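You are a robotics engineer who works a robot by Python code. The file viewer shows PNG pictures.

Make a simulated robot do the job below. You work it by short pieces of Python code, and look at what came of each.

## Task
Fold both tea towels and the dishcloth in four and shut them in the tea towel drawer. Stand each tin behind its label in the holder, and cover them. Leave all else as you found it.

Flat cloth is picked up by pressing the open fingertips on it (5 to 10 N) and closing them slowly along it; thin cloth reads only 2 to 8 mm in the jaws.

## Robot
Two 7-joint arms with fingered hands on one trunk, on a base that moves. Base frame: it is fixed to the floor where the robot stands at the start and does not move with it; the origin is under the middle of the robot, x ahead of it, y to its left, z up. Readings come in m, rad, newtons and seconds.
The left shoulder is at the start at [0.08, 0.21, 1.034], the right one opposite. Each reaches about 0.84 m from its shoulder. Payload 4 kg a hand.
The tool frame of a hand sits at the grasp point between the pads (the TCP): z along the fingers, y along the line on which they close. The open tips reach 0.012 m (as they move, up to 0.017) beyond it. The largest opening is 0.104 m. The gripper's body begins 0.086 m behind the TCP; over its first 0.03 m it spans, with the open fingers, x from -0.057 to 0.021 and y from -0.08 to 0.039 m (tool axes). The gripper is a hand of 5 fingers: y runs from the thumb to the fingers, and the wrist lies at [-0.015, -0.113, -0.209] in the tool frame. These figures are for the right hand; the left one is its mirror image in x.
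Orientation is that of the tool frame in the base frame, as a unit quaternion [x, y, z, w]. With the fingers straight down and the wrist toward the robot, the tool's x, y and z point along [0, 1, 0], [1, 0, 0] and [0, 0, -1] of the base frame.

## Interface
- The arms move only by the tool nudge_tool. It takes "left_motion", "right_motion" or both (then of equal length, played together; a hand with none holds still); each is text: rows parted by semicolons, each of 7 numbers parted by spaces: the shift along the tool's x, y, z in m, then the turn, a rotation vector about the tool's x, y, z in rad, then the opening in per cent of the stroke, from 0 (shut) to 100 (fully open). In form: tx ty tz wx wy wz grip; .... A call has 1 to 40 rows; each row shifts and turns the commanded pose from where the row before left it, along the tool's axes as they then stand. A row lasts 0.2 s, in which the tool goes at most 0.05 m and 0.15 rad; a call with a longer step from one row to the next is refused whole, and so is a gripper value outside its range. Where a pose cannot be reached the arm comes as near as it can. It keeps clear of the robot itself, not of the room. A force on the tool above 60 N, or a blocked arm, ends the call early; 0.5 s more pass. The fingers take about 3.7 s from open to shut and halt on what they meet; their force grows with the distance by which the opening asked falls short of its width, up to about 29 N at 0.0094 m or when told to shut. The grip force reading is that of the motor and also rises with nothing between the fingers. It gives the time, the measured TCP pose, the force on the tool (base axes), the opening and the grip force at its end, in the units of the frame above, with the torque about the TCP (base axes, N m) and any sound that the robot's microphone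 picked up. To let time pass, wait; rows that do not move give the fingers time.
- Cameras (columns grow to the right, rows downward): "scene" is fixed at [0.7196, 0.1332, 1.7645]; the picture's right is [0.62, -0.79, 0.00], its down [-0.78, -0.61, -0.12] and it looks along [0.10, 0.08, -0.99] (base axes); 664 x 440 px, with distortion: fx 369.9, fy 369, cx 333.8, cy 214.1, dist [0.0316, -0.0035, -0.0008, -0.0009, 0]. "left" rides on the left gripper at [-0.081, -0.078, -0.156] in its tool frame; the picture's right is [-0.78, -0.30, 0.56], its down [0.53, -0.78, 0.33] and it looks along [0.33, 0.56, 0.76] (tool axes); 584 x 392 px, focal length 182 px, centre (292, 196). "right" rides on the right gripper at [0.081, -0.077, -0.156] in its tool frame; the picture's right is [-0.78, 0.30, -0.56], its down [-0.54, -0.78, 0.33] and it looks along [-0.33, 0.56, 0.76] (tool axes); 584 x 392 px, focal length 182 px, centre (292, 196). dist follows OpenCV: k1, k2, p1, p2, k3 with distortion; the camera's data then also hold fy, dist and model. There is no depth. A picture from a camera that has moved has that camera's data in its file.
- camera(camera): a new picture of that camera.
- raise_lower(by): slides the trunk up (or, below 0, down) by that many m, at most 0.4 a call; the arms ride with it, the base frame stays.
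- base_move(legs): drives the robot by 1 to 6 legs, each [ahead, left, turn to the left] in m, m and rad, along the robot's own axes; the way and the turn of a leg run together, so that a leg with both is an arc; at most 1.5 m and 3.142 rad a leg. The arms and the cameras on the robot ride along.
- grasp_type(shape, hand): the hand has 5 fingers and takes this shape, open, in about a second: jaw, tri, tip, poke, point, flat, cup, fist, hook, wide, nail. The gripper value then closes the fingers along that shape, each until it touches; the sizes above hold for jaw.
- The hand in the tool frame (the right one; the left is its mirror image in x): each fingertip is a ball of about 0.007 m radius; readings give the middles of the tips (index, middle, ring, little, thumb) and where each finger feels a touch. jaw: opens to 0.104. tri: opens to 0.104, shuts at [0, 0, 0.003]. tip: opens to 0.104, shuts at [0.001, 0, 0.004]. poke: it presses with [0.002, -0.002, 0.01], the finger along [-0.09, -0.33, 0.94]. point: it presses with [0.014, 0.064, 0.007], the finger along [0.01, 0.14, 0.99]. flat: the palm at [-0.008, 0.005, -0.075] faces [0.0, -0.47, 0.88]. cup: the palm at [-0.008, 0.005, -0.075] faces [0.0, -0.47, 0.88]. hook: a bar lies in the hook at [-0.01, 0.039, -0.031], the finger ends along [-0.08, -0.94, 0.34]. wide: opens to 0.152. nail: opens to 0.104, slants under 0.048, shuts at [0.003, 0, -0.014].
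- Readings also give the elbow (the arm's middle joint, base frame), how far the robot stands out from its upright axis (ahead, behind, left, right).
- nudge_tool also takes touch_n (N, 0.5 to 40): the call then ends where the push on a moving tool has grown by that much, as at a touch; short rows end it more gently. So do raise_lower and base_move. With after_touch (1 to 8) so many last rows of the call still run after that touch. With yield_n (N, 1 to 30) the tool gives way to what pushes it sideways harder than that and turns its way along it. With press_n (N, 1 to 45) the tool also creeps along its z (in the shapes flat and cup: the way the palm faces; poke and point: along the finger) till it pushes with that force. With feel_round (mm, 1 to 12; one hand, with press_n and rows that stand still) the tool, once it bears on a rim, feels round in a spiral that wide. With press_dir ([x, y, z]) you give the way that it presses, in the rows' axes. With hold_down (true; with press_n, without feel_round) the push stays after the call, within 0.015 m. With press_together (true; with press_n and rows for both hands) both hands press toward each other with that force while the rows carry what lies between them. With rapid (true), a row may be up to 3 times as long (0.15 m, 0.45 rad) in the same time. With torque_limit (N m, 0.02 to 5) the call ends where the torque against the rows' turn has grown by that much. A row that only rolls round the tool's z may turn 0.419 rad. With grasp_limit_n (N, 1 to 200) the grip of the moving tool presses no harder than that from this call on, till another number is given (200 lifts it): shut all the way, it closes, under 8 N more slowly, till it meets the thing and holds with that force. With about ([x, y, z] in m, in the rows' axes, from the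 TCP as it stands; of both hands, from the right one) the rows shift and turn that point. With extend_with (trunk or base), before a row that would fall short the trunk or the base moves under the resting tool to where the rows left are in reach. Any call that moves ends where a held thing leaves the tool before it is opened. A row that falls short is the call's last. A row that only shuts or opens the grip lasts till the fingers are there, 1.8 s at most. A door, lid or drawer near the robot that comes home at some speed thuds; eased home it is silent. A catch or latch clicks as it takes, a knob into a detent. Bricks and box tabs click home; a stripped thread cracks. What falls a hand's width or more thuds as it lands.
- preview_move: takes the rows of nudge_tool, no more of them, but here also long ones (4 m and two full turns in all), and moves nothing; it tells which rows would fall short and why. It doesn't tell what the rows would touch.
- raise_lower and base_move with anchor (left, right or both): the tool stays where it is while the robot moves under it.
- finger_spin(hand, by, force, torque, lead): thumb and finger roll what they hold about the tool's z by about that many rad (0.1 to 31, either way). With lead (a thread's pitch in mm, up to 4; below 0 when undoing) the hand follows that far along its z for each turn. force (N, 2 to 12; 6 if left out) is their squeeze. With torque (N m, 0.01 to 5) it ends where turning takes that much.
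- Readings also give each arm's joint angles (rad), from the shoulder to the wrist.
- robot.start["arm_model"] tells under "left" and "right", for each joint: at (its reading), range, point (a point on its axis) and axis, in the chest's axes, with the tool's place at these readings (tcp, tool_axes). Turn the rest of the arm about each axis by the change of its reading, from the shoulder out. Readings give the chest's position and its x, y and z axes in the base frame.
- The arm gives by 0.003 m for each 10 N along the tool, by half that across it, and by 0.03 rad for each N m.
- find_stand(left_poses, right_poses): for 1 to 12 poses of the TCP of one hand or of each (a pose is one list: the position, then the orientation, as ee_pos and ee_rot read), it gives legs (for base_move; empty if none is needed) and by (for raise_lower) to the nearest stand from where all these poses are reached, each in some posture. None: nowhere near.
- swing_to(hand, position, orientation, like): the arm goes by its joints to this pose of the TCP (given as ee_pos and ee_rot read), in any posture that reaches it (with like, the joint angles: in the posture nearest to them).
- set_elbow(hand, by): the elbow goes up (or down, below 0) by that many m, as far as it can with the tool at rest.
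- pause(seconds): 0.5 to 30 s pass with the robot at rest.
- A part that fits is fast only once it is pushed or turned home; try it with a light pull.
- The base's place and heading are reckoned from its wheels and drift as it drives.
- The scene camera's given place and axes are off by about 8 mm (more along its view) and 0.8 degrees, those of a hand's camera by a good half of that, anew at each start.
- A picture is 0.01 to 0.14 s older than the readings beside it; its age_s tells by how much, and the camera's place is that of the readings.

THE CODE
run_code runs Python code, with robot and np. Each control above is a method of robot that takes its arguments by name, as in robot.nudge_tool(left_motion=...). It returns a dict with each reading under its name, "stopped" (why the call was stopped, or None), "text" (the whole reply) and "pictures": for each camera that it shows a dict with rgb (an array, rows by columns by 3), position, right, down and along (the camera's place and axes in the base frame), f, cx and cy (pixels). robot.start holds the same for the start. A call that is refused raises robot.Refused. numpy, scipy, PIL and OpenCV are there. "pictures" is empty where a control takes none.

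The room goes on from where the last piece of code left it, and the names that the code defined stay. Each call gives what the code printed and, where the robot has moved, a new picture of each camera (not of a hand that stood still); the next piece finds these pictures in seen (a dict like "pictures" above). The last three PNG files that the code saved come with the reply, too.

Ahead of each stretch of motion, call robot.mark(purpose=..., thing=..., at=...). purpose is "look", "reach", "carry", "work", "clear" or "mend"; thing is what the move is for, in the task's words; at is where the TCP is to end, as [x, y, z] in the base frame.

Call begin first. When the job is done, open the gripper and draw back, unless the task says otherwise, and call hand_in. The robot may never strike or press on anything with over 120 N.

Request:
begin()

```text
The code runs in /workdir/runs/start0.
t: 0.0
left_ee_pos: [0.3445, 0.3834, 0.779]
left_ee_rot: [0.708, 0.707, -0.001, 0.0]
left_wrist_force: [0.0, 0.0, 0.0]
left_torque: [0.0, 0.0, 0.0]
left_finger_gap: 0.1036
left_finger_force: 0.1
left_shape: jaw
left_fingertips: [[-0.006, 0.0574, 0.0032], [0.011, 0.0584, 0.0038], [0.028, 0.0608, 0.0], [0.0426, 0.0571, -0.0192], [-0.0001, -0.0591, 0.0019]]
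left_joint angles: [1.658, 0.435, -0.874, 2.173, 0.771, -1.794, -0.309]
left_elbow: [0.055, 0.323, 0.757]
right_ee_pos: [0.4274, -0.0031, 0.8358]
right_ee_rot: [0.707, 0.707, -0.001, 0.0]
right_wrist_force: [0.0, 0.0, 0.0]
right_torque: [0.0, 0.0, 0.0]
right_finger_gap: 0.1036
right_finger_force: 0.2
right_shape: jaw
right_fingertips: [[0.0057, 0.0586, 0.0027], [-0.0115, 0.0593, 0.0034], [-0.0282, 0.0585, -0.0004], [-0.043, 0.057, -0.0195], [-0.0001, -0.0594, 0.0025]]
right_joint angles: [-1.386, 0.866, 0.887, 1.96, -0.92, -1.688, -0.044]
right_elbow: [0.105, 0.009, 0.83]
trunk travel left (down, up): [-0.409, 0.431]
robot x, y, heading: [-0.0012, 0.0019, 0.003]
stands out: [0.5, 0.27, 0.45, 0.29]
chest position: [0.0015, 0.0015, 1.0341]
chest axes: [[1.0, 0.0, -0.0015], [0.0, 1.0, -0.0014], [0.0015, 0.0014, 1.0]]
at 0 s; pictures: scene, right, left
```

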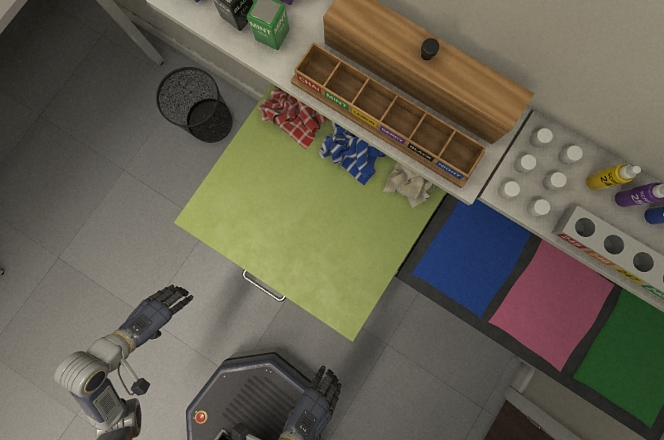

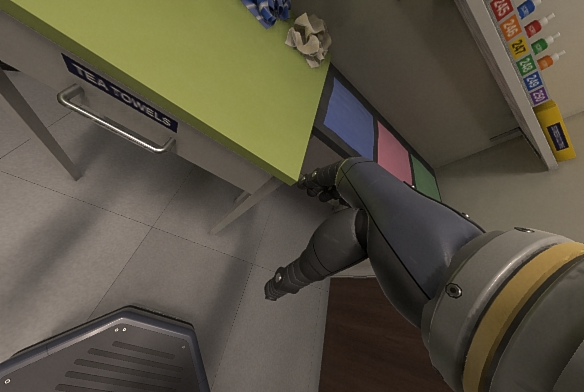

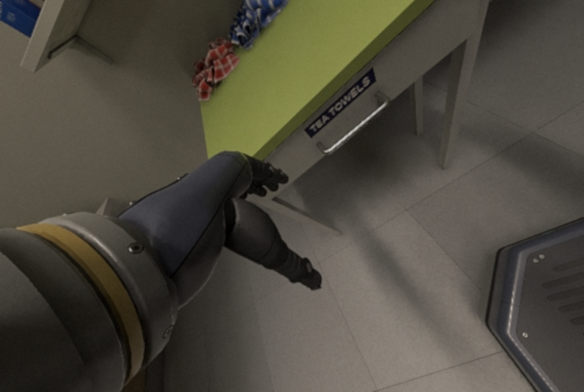

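```python
import numpy as np, cv2, json
from PIL import Image
S=robot.start
print(S.keys())
for k,v in S['pictures'].items():
    print(k,{a:(b if a!='rgb' else b.shape) for a,b in v.items()})
print(S['arm_model'])
def up(img,name,box=None,s=3):
    if box: img=img[box[1]:box[3],box[0]:box[2]]
    im=cv2.resize(img,None,fx=s,fy=s,interpolation=cv2.INTER_CUBIC)
    Image.fromarray(im).save(name)
sc=S['pictures']['scene']['rgb']
up(sc,'a.png',s=2.5)
up(sc,'b.png',(200,0,540,230),s=5)
up(sc,'c.png',(150,0,350,100),s=7)
```

```text
dict_keys(['stopped', 'text', 't', 'left_ee_pos', 'left_ee_rot', 'left_wrist_force', 'left_torque', 'left_finger_gap', 'left_finger_force', 'left_shape', 'left_fingertips', 'left_joint angles', 'left_elbow', 'right_ee_pos', 'right_ee_rot', 'right_wrist_force', 'right_torque', 'right_finger_gap', 'right_finger_force', 'right_shape', 'right_fingertips', 'right_joint angles', 'right_elbow', 'trunk travel left (down, up)', 'robot x, y, heading', 'stands out', 'chest position', 'chest axes', 'pictures', 'arm_model'])
scene {'position': array([0.7196, 0.1332, 1.7645]), 'right': array([ 0.6163, -0.7875,  0.    ]), 'down': array([-0.7817, -0.6116, -0.1221]), 'along': array([ 0.0962,  0.0753, -0.9925]), 'f': 369.9, 'cx': 333.8, 'cy': 214.1, 'fy': 369.0, 'dist': array([ 0.0316, -0.0035, -0.0008, -0.0009,  0.    ]), 'model': 'radial', 'age_s': 0.049, 'rgb': (440, 664, 3)}
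right {'position': array([0.3494, 0.0778, 0.9909]), 'right': array([ 0.2988, -0.7748,  0.5571]), 'down': array([-0.7768, -0.5366, -0.3297]), 'along': array([ 0.5544, -0.3342, -0.7622]), 'f': 181.6, 'cx': 292.0, 'cy': 196.0, 'age_s': 0.049, 'rgb': (392, 584, 3)}
left {'position': array([0.2675, 0.3032, 0.9355]), 'right': array([-0.2971, -0.7772, -0.5547]), 'down': array([-0.7779,  0.534 , -0.3314]), 'along': array([ 0.5537,  0.333 , -0.7632]), 'f': 181.6, 'cx': 292.0, 'cy': 196.0, 'age_s': 0.052, 'rgb': (392, 584, 3)}
{'left': {'at': [1.65841, 0.43441, -0.87424, 2.17224, 0.77109, -1.7942, -0.3091], 'range': [[-1.8675, 1.8675], [-1.15192, 2.16421], [-2.56563, 2.56563], [0.03491, 2.56563], [-2.86234, 2.86234], [-2.00713, 2.00713], [-3.00197, 3.00197]], 'point': [[0.0784, 0.2084, 0.0705], [0.0785, 0.2085, 0.0005], [0.0753, 0.2464, -0.0811], [0.0536, 0.3218, -0.2769], [0.1044, 0.3358, -0.1943], [0.2284, 0.396, -0.0439], [0.2706, 0.3961, -0.0997]], 'axis': [[-0.0015, -0.0014, 1.0], [0.9962, 0.0876, 0.0016], [0.0355, -0.4206, 0.9066], [0.7005, -0.6365, -0.3227], [-0.6078, -0.2951, -0.7372], [0.2418, -0.9531, 0.1822], [-0.603, -0.0004, 0.7978]], 'slides': [False, False, False, False, False, False, False], 'tcp': [0.3422, 0.3812, -0.2529], 'tool_axes': [[0.001, 1.0, 0.0013], [1.0, -0.001, 0.0015], [0.0015, 0.0013, -1.0]]}, 'right': {'at': [-1.38632, 0.86586, 0.8875, 1.95966, -0.91892, -1.68843, -0.04381], 'range': [[-1.8675, 1.8675], [-1.15192, 2.16421], [-2.56563, 2.56563], [0.03491, 2.56563], [-2.86234, 2.86234], [-2.00713, 2.00713], [-3.00197, 3.00197]], 'point': [[0.0784, -0.2116, 0.0699], [0.0785, -0.2115, -0.0001], [0.0912, -0.144, -0.0583], [0.104, 0.0082, -0.2038], [0.1642, -0.0119, -0.129], [0.3113, -0.0209, 0.012], [0.3535, -0.0208, -0.0438]], 'axis': [[0.0015, 0.0014,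 -1.0], [0.983, -0.1834, 0.0012], [0.1406, 0.7497, -0.6467], [0.5294, -0.6089, -0.5907], [0.7209, -0.0443, 0.6916], [-0.0344, -0.999, -0.028], [0.6028, 0.0016, -0.7979]], 'slides': [False, False, False, False, False, False, False], 'tcp': [0.425, -0.0055, -0.197], 'tool_axes': [[-0.0005, 1.0, 0.0017], [1.0, 0.0005, 0.0012], [0.0012, 0.0017, -1.0]]}}
at 0 s; pictures: a.png, b.png, c.png
```

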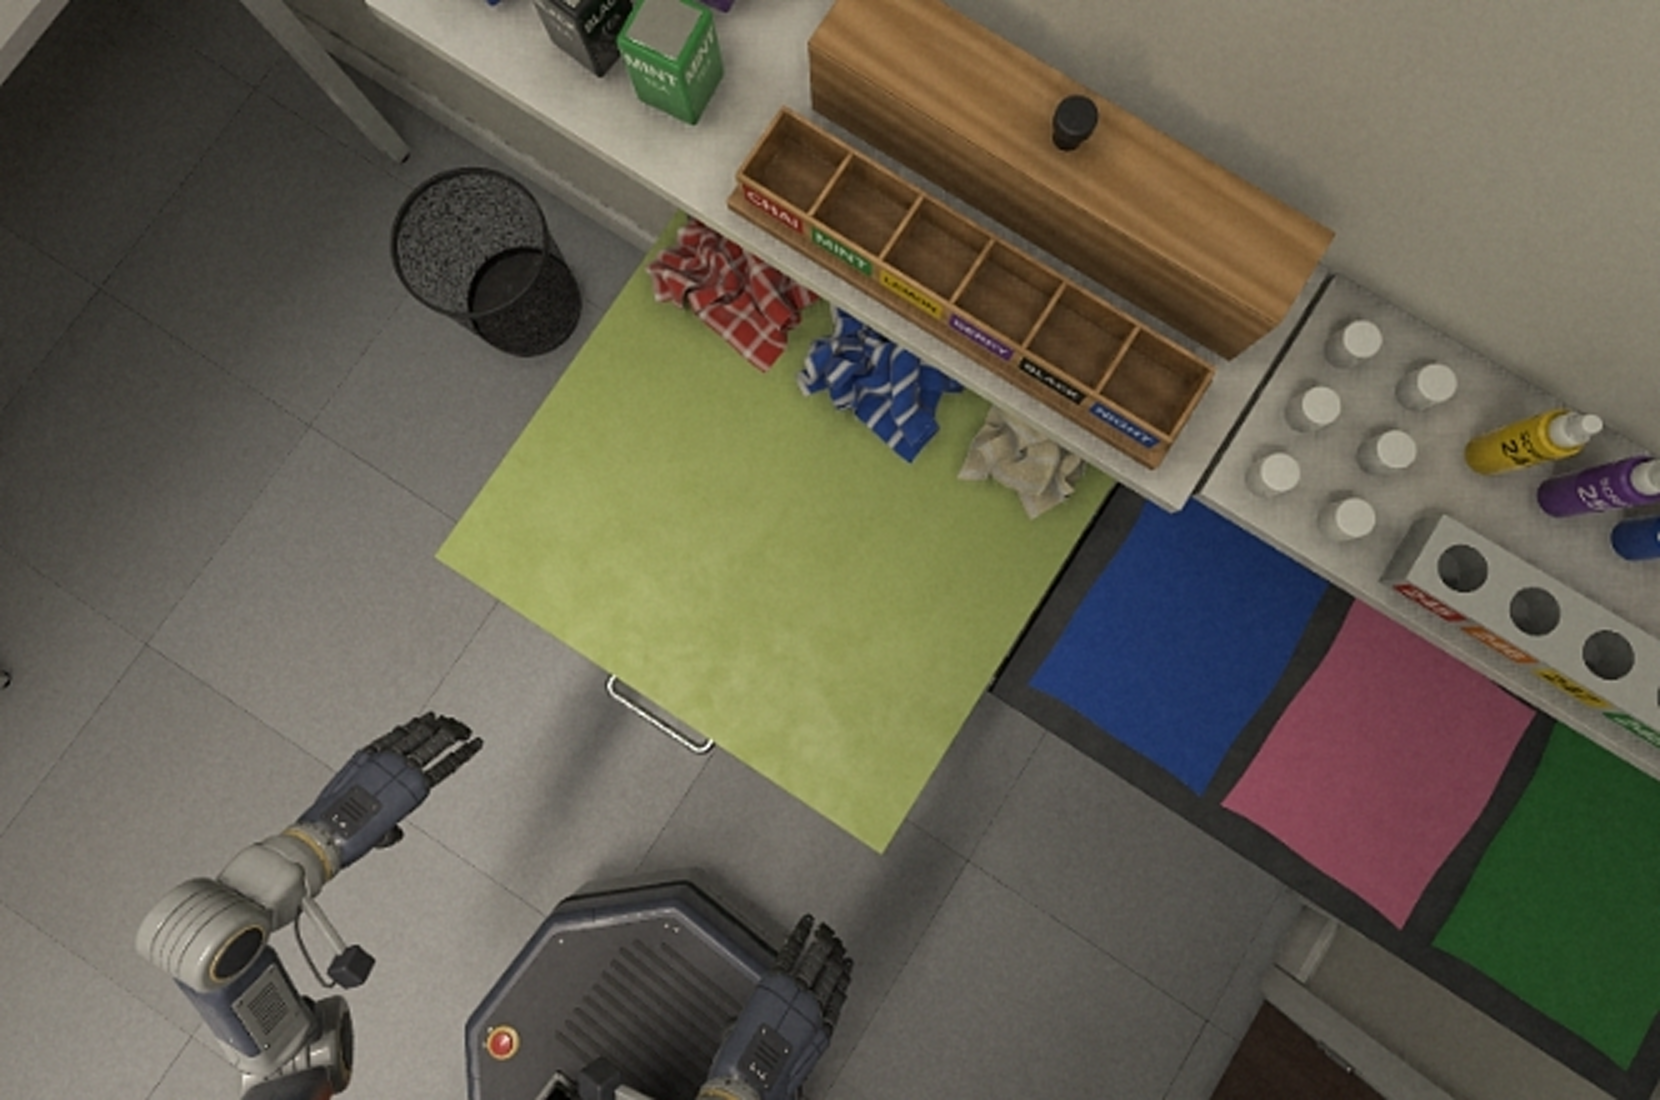

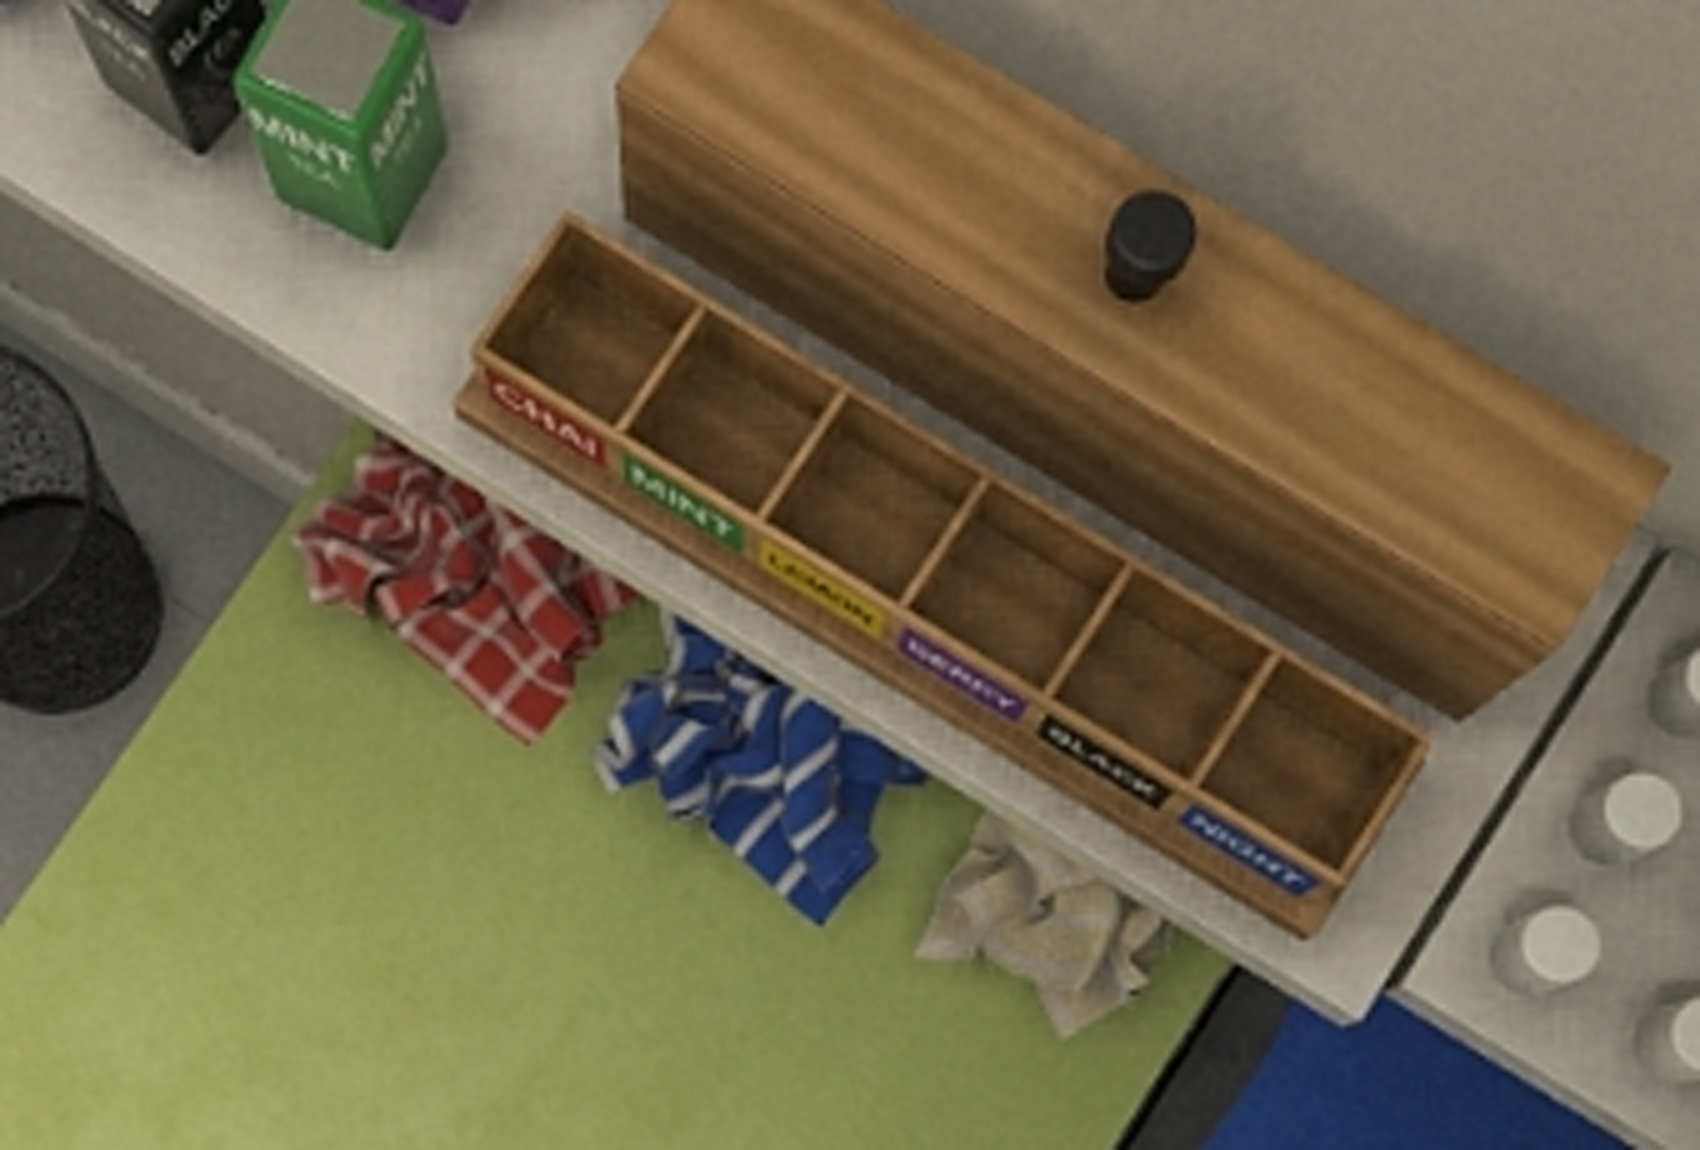

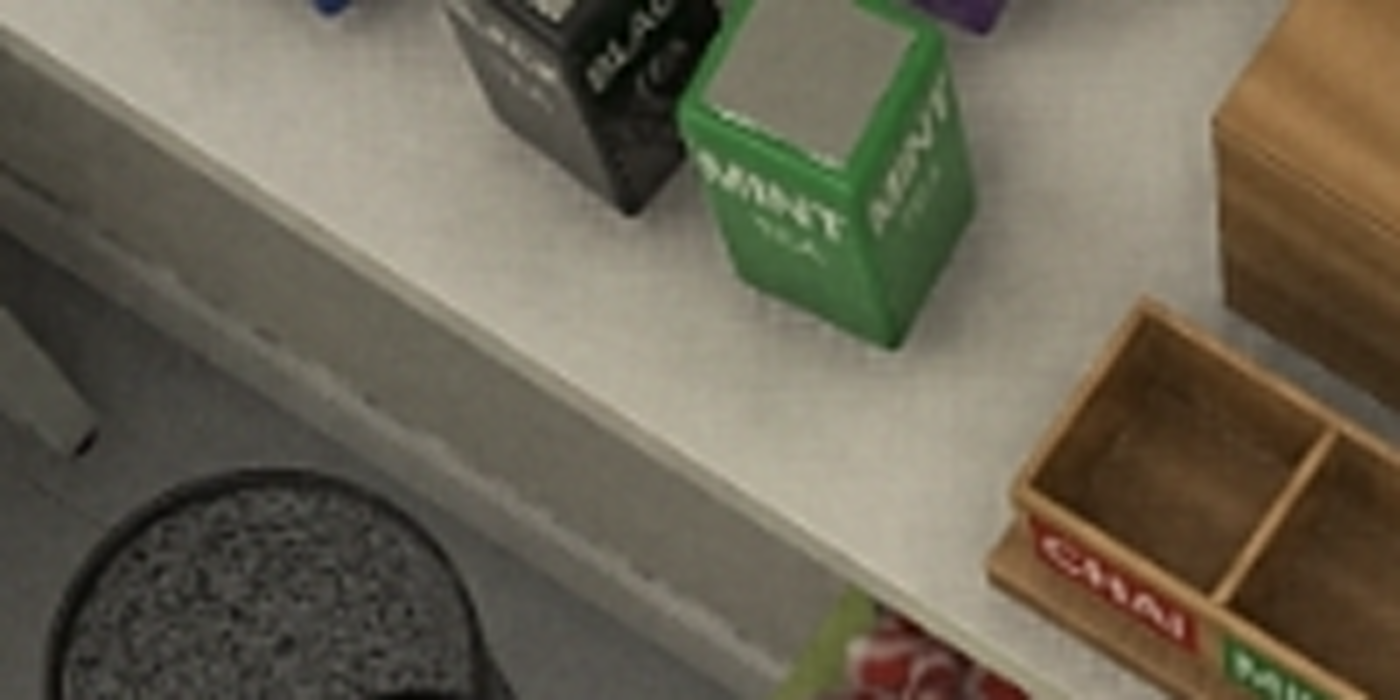

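```python
from scipy.spatial.transform import Rotation as Rot
def ray(p,u,v):
    if 'dist' in p and p.get('dist') is not None:
        K=np.array([[p['f'],0,p['cx']],[0,p.get('fy',p['f']),p['cy']],[0,0,1.]])
        x,y=cv2.undistortPoints(np.array([[[u,v]]],float),K,np.array(p['dist'],float))[0,0]
    else:
        x,y=(u-p['cx'])/p['f'],(v-p['cy'])/p['f']
    d=x*np.array(p['right'])+y*np.array(p['down'])+np.array(p['along'])
    return np.array(p['position']),d/np.linalg.norm(d)
def onz(p,u,v,z):
    o,d=ray(p,u,v); return o+d*(z-o[2])/d[2]
def proj(p,X):
    X=np.atleast_2d(np.array(X,float))-np.array(p['position'])
    x=X@np.array(p['right']);y=X@np.array(p['down']);z=X@np.array(p['along'])
    x=x/z;y=y/z
    if 'dist' in p and p.get('dist') is not None:
        k1,k2,p1,p2,k3=p['dist'];r2=x*x+y*y;k=1+k1*r2+k2*r2*r2+k3*r2**3
        x,y=x*k+2*p1*x*y+p2*(r2+2*x*x),y*k+p1*(r2+2*y*y)+2*p2*x*y
    return np.c_[x*p['f']+p['cx'],y*p.get('fy',p['f'])+p['cy']]
def tri(*obs):
    A=np.zeros((3,3));b=np.zeros(3);R=[]
    for p,u,v in obs:
        o,d=ray(p,u,v);M=np.eye(3)-np.outer(d,d);A+=M;b+=M@o;R.append((o,M))
    X=np.linalg.solve(A,b)
    return X,[round(float(np.linalg.norm(M@(X-o))),4) for o,M in R]
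def grid(img,name,box=None,s=4,step=20):
    if box is None: box=(0,0,img.shape[1],img.shape[0])
    im=cv2.resize(img[box[1]:box[3],box[0]:box[2]],None,fx=s,fy=s,interpolation=cv2.INTER_CUBIC).copy()
    for u in range((box[0]//step+1)*step,box[2],step):
        x=int((u-box[0]+.5)*s);cv2.line(im,(x,0),(x,12),(255,255,0),1);cv2.putText(im,str(u),(x-14,26),0,.45,(255,255,0),1)
        for v in range((box[1]//step+1)*step,box[3],step):
            y=int((v-box[1]+.5)*s);cv2.drawMarker(im,(x,y),(0,255,255),cv2.MARKER_CROSS,5,1)
    for v in range((box[1]//step+1)*step,box[3],step):
        y=int((v-box[1]+.5)*s);cv2.line(im,(0,y),(12,y),(255,255,0),1);cv2.putText(im,str(v),(14,y+5),0,.45,(255,255,0),1)
    Image.fromarray(im).save(name)
np.set_printoptions(precision=4,suppress=True,linewidth=150)
P0=S['pictures']
grid(P0['right']['rgb'],'a.png',(0,0,400,260),4)
grid(P0['left']['rgb'],'b.png',(0,0,500,260),3.3)
grid(P0['scene']['rgb'],'c.png',(150,120,500,360),4.5)
```

```text
at 0 s; pictures: a.png, b.png, c.png
```

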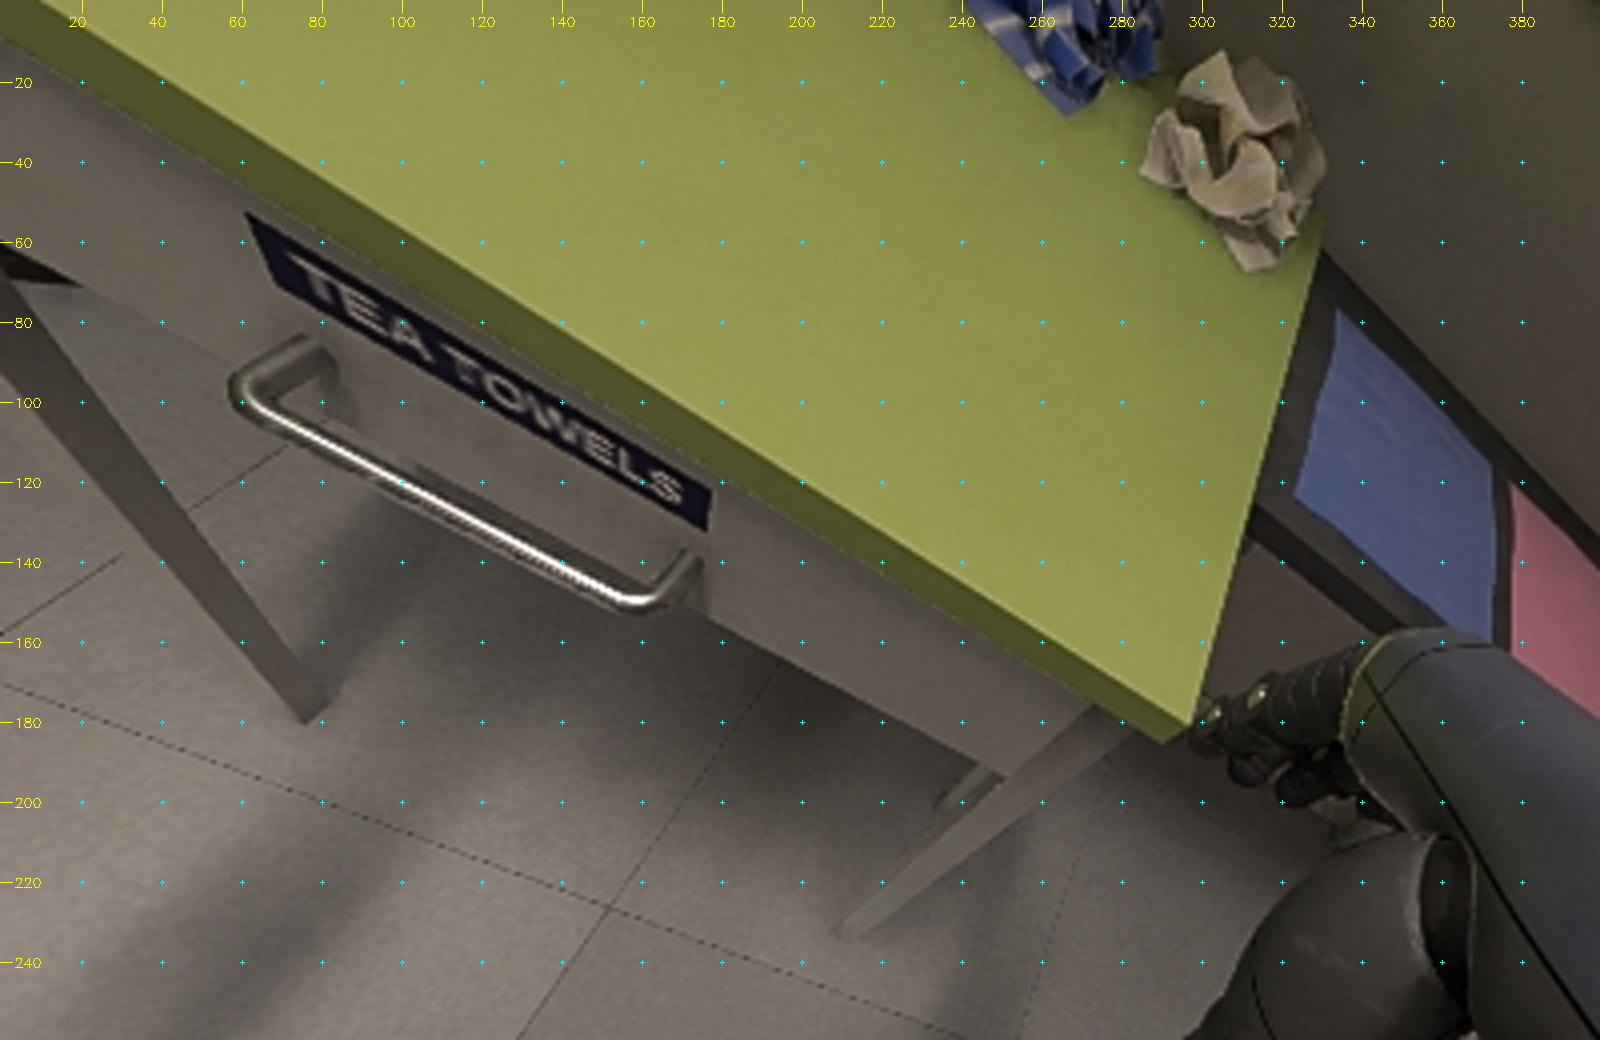

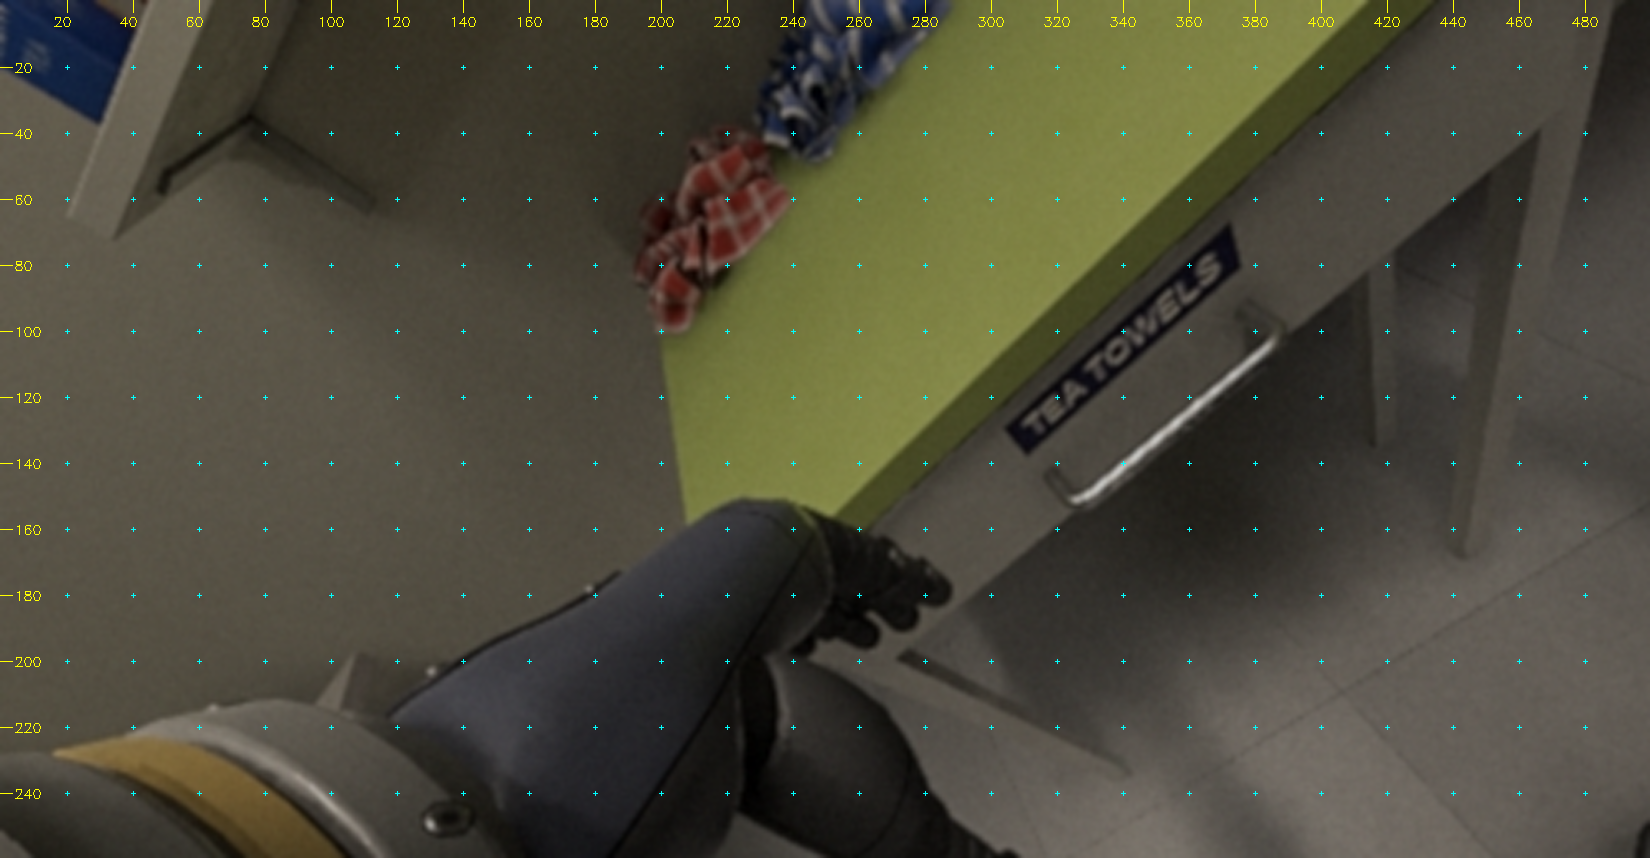

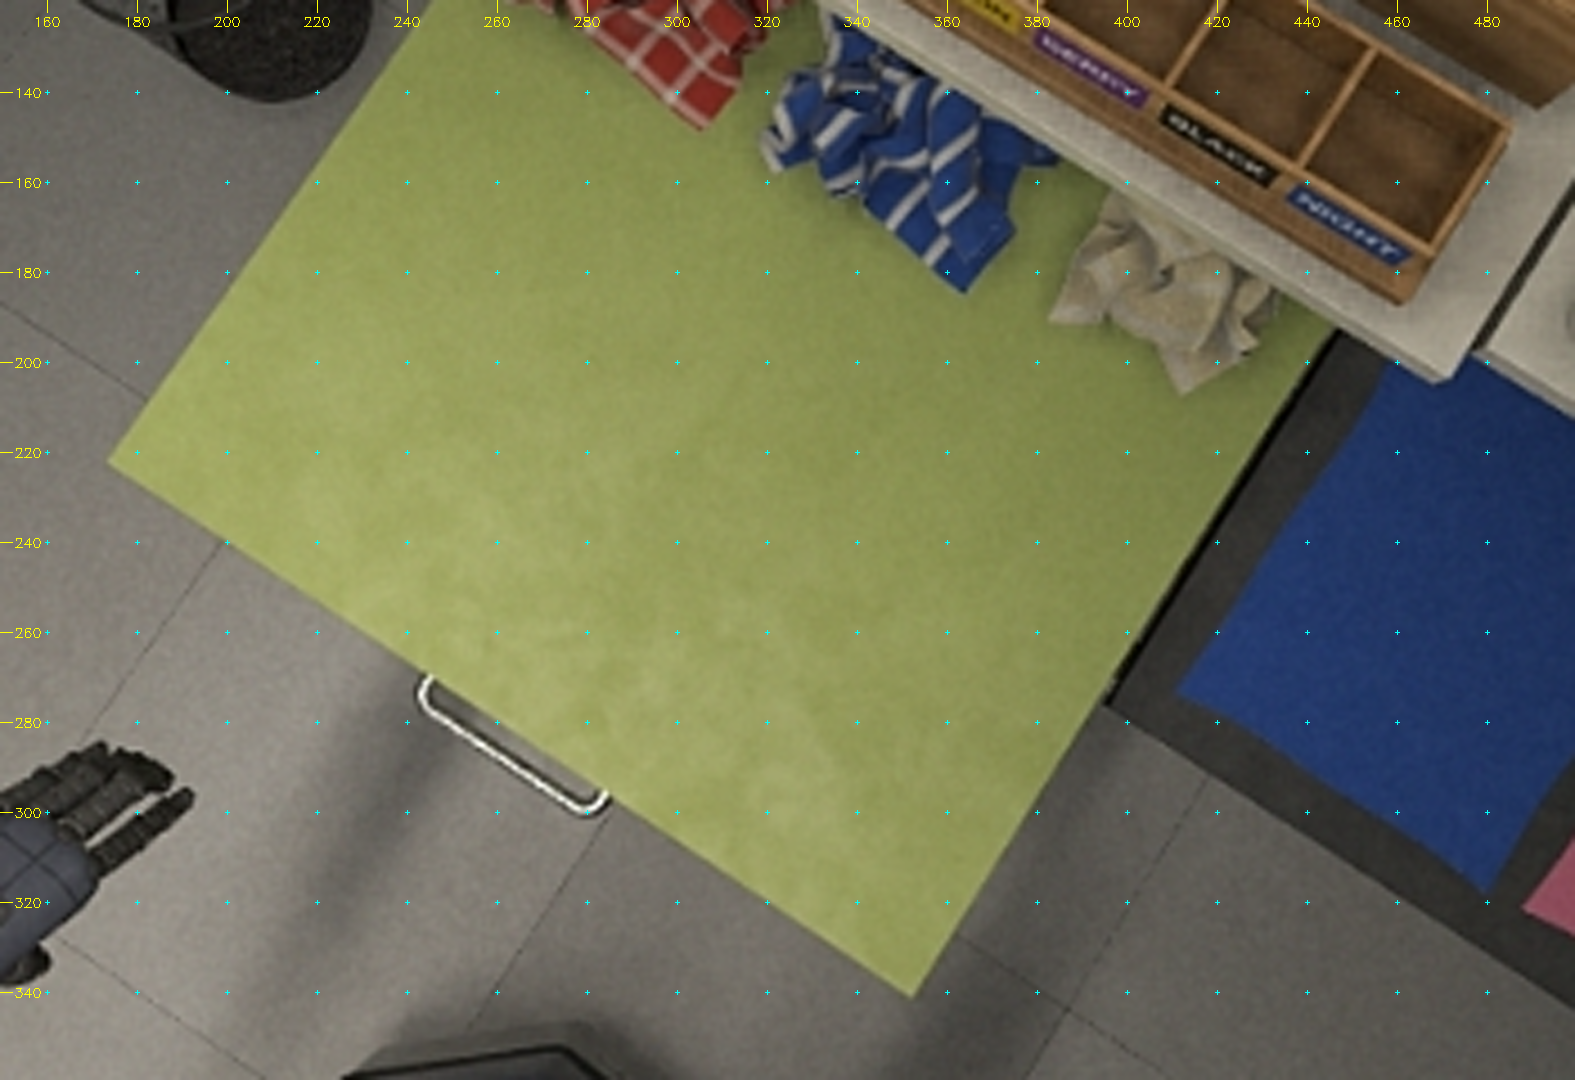

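```python
sc,pr,pl=P0['scene'],P0['right'],P0['left']
print('front right corner',tri((sc,352.3,341),(pr,297,180)))
print('blue corner',tri((sc,364,184.6),(pr,266.5,28)))
print('dish corner',tri((sc,412.5,207),(pr,312,67)))
print('dish corner2',tri((sc,382.5,191),(pr,284.5,42.5)))
print('red corner',tri((sc,305.5,148.5),(pl,240,60)))
print('handle L',tri((sc,243,275),(pr,58,98),(pl,325.5,152)))
print('handle R',tri((sc,280,300),(pr,160,151),(pl,388,101)))
print('label UL',tri((pr,60.5,52.5),(pl,304,130)))
print('label UR',tri((pr,177.3,122),(pl,372.5,67)))
print('label LR',tri((pr,176,132.5),(pl,376,80)))
for z in (0.74,0.75,0.76):
  print(z,[onz(sc,u,v,z) for u,v in [(173.3,222),(352.3,341),(447,193),(273,85)]])
  print(onz(pr,297,180,z),onz(pr,330,62,z),onz(pr,10,0,z),onz(pl,200,102,z),onz(pl,208,158,z),onz(pl,415,0,z))
```

```text
front right corner (array([ 0.5792, -0.0377,  0.7292]), [0.0031, 0.0031])
blue corner (array([0.9372, 0.2014, 0.7357]), [0.0056, 0.0056])
dish corner (array([0.971 , 0.0533, 0.7366]), [0.0036, 0.0036])
dish corner2 (array([0.9552, 0.1489, 0.7353]), [0.0054, 0.0054])
red corner (array([0.9166, 0.3874, 0.7465]), [0.0015, 0.0015])
handle L (array([0.512 , 0.3234, 0.6503]), [0.0083, 0.0095, 0.0041])
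handle R (array([0.5243, 0.1886, 0.6478]), [0.0054, 0.008, 0.0038])
label UL (array([0.5351, 0.3309, 0.7096]), [0.0028, 0.0028])
label UR (array([0.5499, 0.1878, 0.7078]), [0.0031, 0.0031])
label LR (array([0.5488, 0.1874, 0.6822]), [0.0037, 0.0037])
0.74 [array([0.528 , 0.5466, 0.74  ]), array([ 0.5799, -0.0389,  0.74  ]), array([ 1.0615, -0.0023,  0.74  ]), array([1.008 , 0.5825, 0.74  ])]
[ 0.57   -0.0299  0.74  ] [1.0915 0.0152 0.74  ] [0.5327 0.3636 0.74  ] [0.9641 0.5866 0.74  ] [0.6493 0.5628 0.74  ] [0.5658 0.1106 0.74  ]
0.75 [array([0.5298, 0.5426, 0.75  ]), array([ 0.5812, -0.0372,  0.75  ]), array([ 1.0582, -0.0009,  0.75  ]), array([1.0052, 0.5782, 0.75  ])]
[ 0.5612 -0.0257  0.75  ] [1.062  0.0177 0.75  ] [0.5254 0.3522 0.75  ] [0.9285 0.5721 0.75  ] [0.6297 0.5496 0.75  ] [0.5505 0.1204 0.75  ]
0.76 [array([0.5317, 0.5385, 0.76  ]), array([ 0.5826, -0.0356,  0.76  ]), array([1.0548, 0.0004, 0.76  ]), array([1.0024, 0.5738, 0.76  ])]
[ 0.5524 -0.0214  0.76  ] [1.0324 0.0202 0.76  ] [0.5181 0.3408 0.76  ] [0.8928 0.5576 0.76  ] [0.6102 0.5363 0.76  ] [0.5353 0.1303 0.76  ]
at 0 s; pictures: none, as the robot has not moved
```

```python
grid(sc['rgb'],'a.png',(130,0,330,100),8,10)
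print('shelf corner',tri((sc,146.5,1.5),(pl,20,66)))
def topview(p,z,name,xr,yr,res=0.0006,th=0,step=0.05,org=(0,0)):
    # picture up = +x(frame), left = +y(frame)
    xs=np.arange(xr[1],xr[0],-res);ys=np.arange(yr[1],yr[0],-res)
    X,Y=np.meshgrid(xs,ys,indexing='ij');c,s=np.cos(th),np.sin(th)
    Pw=np.c_[org[0]+c*X.ravel()-s*Y.ravel(),org[1]+s*X.ravel()+c*Y.ravel(),np.full(X.size,z)]
    uv=proj(p,Pw)
    bad=((Pw-np.array(p['position']))@np.array(p['along']))<0.01
    uv[bad]=-10
    uv=uv.reshape(X.shape+(2,)).astype(np.float32)
    im=cv2.remap(p['rgb'],uv[...,0],uv[...,1],cv2.INTER_CUBIC)
    raw=im.copy()
    if step:
      for x in np.arange(np.ceil(xr[0]/step)*step,xr[1],step):
        r=int(round((xr[1]-x)/res));cv2.putText(im,'%.2f'%x,(2,r+4),0,.45,(255,255,0),1)
        for y in np.arange(np.ceil(yr[0]/step)*step,yr[1],step):
            cc=int(round((yr[1]-y)/res));cv2.drawMarker(im,(cc,r),(0,255,255),cv2.MARKER_CROSS,6,1)
      for y in np.arange(np.ceil(yr[0]/step)*step,yr[1],step):
        cc=int(round((yr[1]-y)/res));cv2.putText(im,'%.2f'%y,(cc-16,14),0,.45,(255,255,0),1)
    if name: Image.fromarray(im).save(name)
    return raw
TH=np.arctan2(0.5799-0.528,0.5466+0.0389);print(np.degrees(TH))
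topview(sc,0.732,'b.png',(0.45,1.25),(-0.25,0.65),th=TH);
```

```text
shelf corner (array([0.8968, 0.754 , 1.0587]), [0.0002, 0.0002])
5.065583338947153
at 0 s; pictures: a.png, b.png
```

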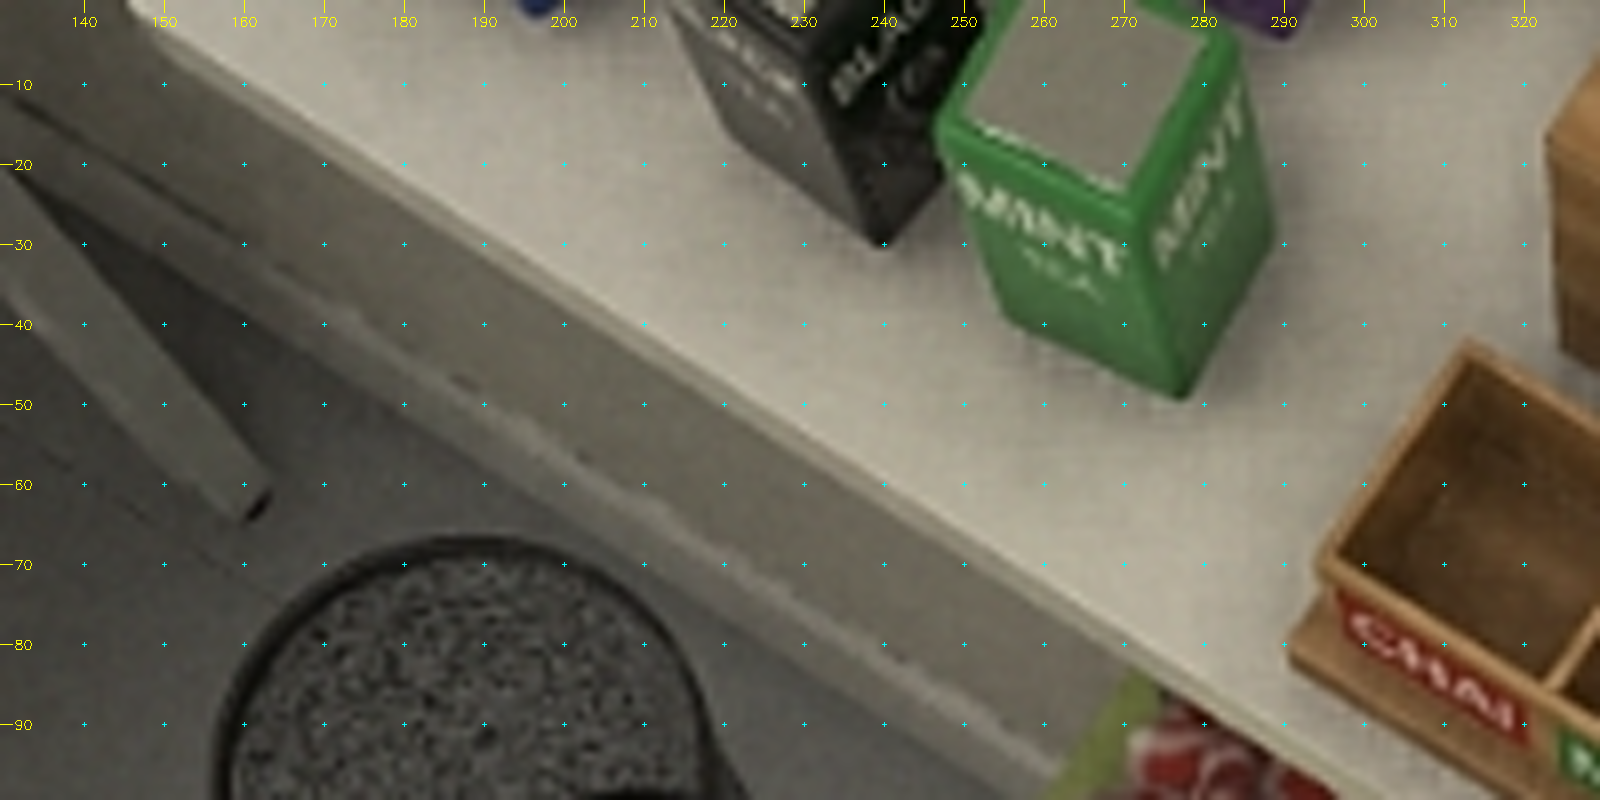

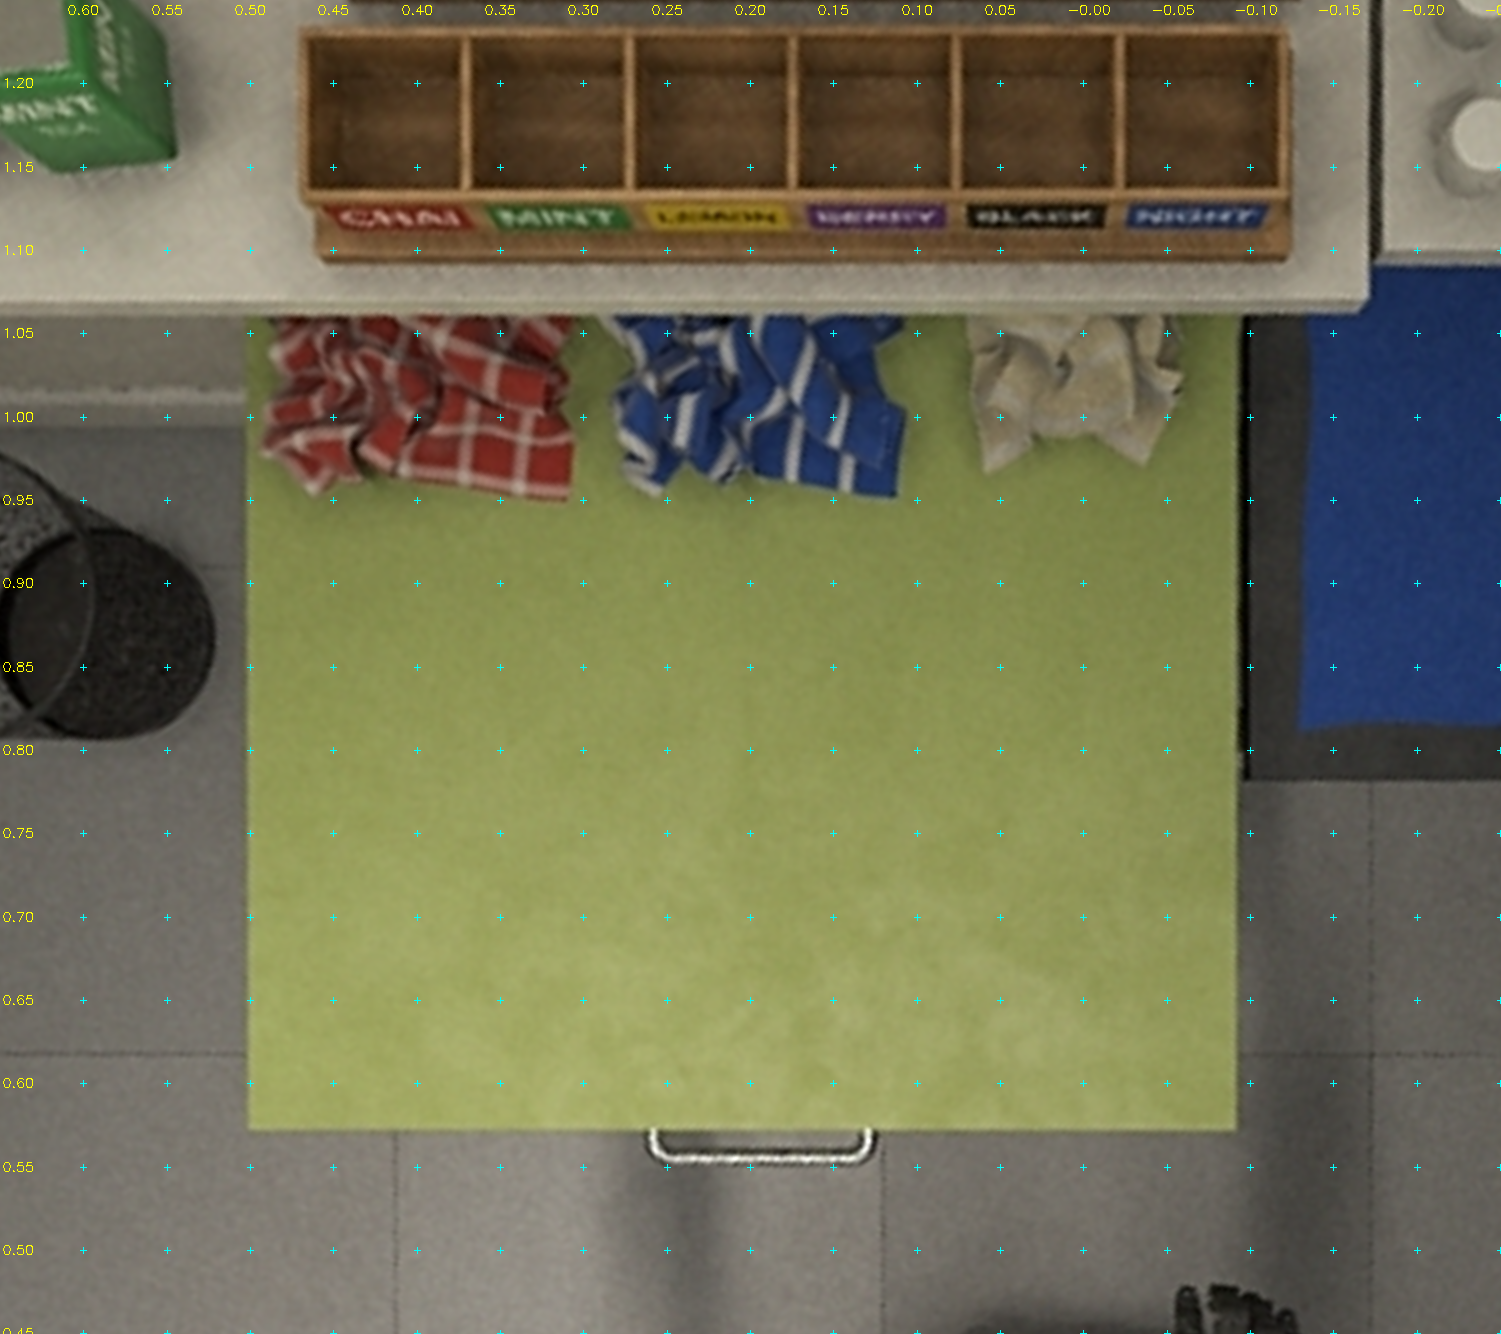

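```python
print([m for m in dir(robot) if not m.startswith('_')])
def Rz(a): return Rot.from_rotvec([0,0,a]).as_matrix()
RT=Rz(TH)
def T2B(p): return RT@np.array(p,float)
def B2T(p): return RT.T@np.array(p,float)
zs=1.0587
for nm,u,v,z in [('shelf L',146.5,1.5,zs),('shelf R',472.5,202,zs),('mint fr',277,49.5,zs),('mint fl',255,39,zs),('mint br',289,29,zs),('black fr',239.5,30.5,zs),('black fl',220.5,16.5,zs),('night',196.5,2,zs),('berry',290,4.5,zs),('holder fl',291,82,zs),('holder fr',461.5,187.5,zs),('cover fl',325.3,43.5,zs),('cover fr',492,144,zs),('wall',532,110,zs)]:
    print(nm,B2T(onz(sc,u,v,z)))
print('table back right',B2T(onz(pr,330,62,0.732)))
topview(sc,zs,'a.png',(0.9,1.35),(-0.1,0.85),th=TH);
up(sc['rgb'],'b.png',(0,260,400,440),4)
```

```text
['Refused', 'start']
shelf L [0.9599 0.6717 1.0587]
shelf R [ 0.9663 -0.0946  1.0587]
mint fr [1.0204 0.3949 1.0587]
mint fl [1.0146 0.4444 1.0587]
mint br [1.0702 0.399  1.0587]
black fr [1.0125 0.4807 1.0587]
black fl [1.0161 0.5297 1.0587]
night [1.015  0.5878 1.0587]
berry [1.1154 0.4265 1.0587]
holder fl [0.9787 0.3334 1.0587]
holder fr [ 0.9794 -0.0625  1.0587]
cover fl [1.0844 0.3204 1.0587]
cover fr [ 1.086  -0.0679  1.0587]
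wall [ 1.1878 -0.0987  1.0587]
table back right [ 1.112  -0.0853  0.732 ]
at 0 s; pictures: a.png, b.png
```

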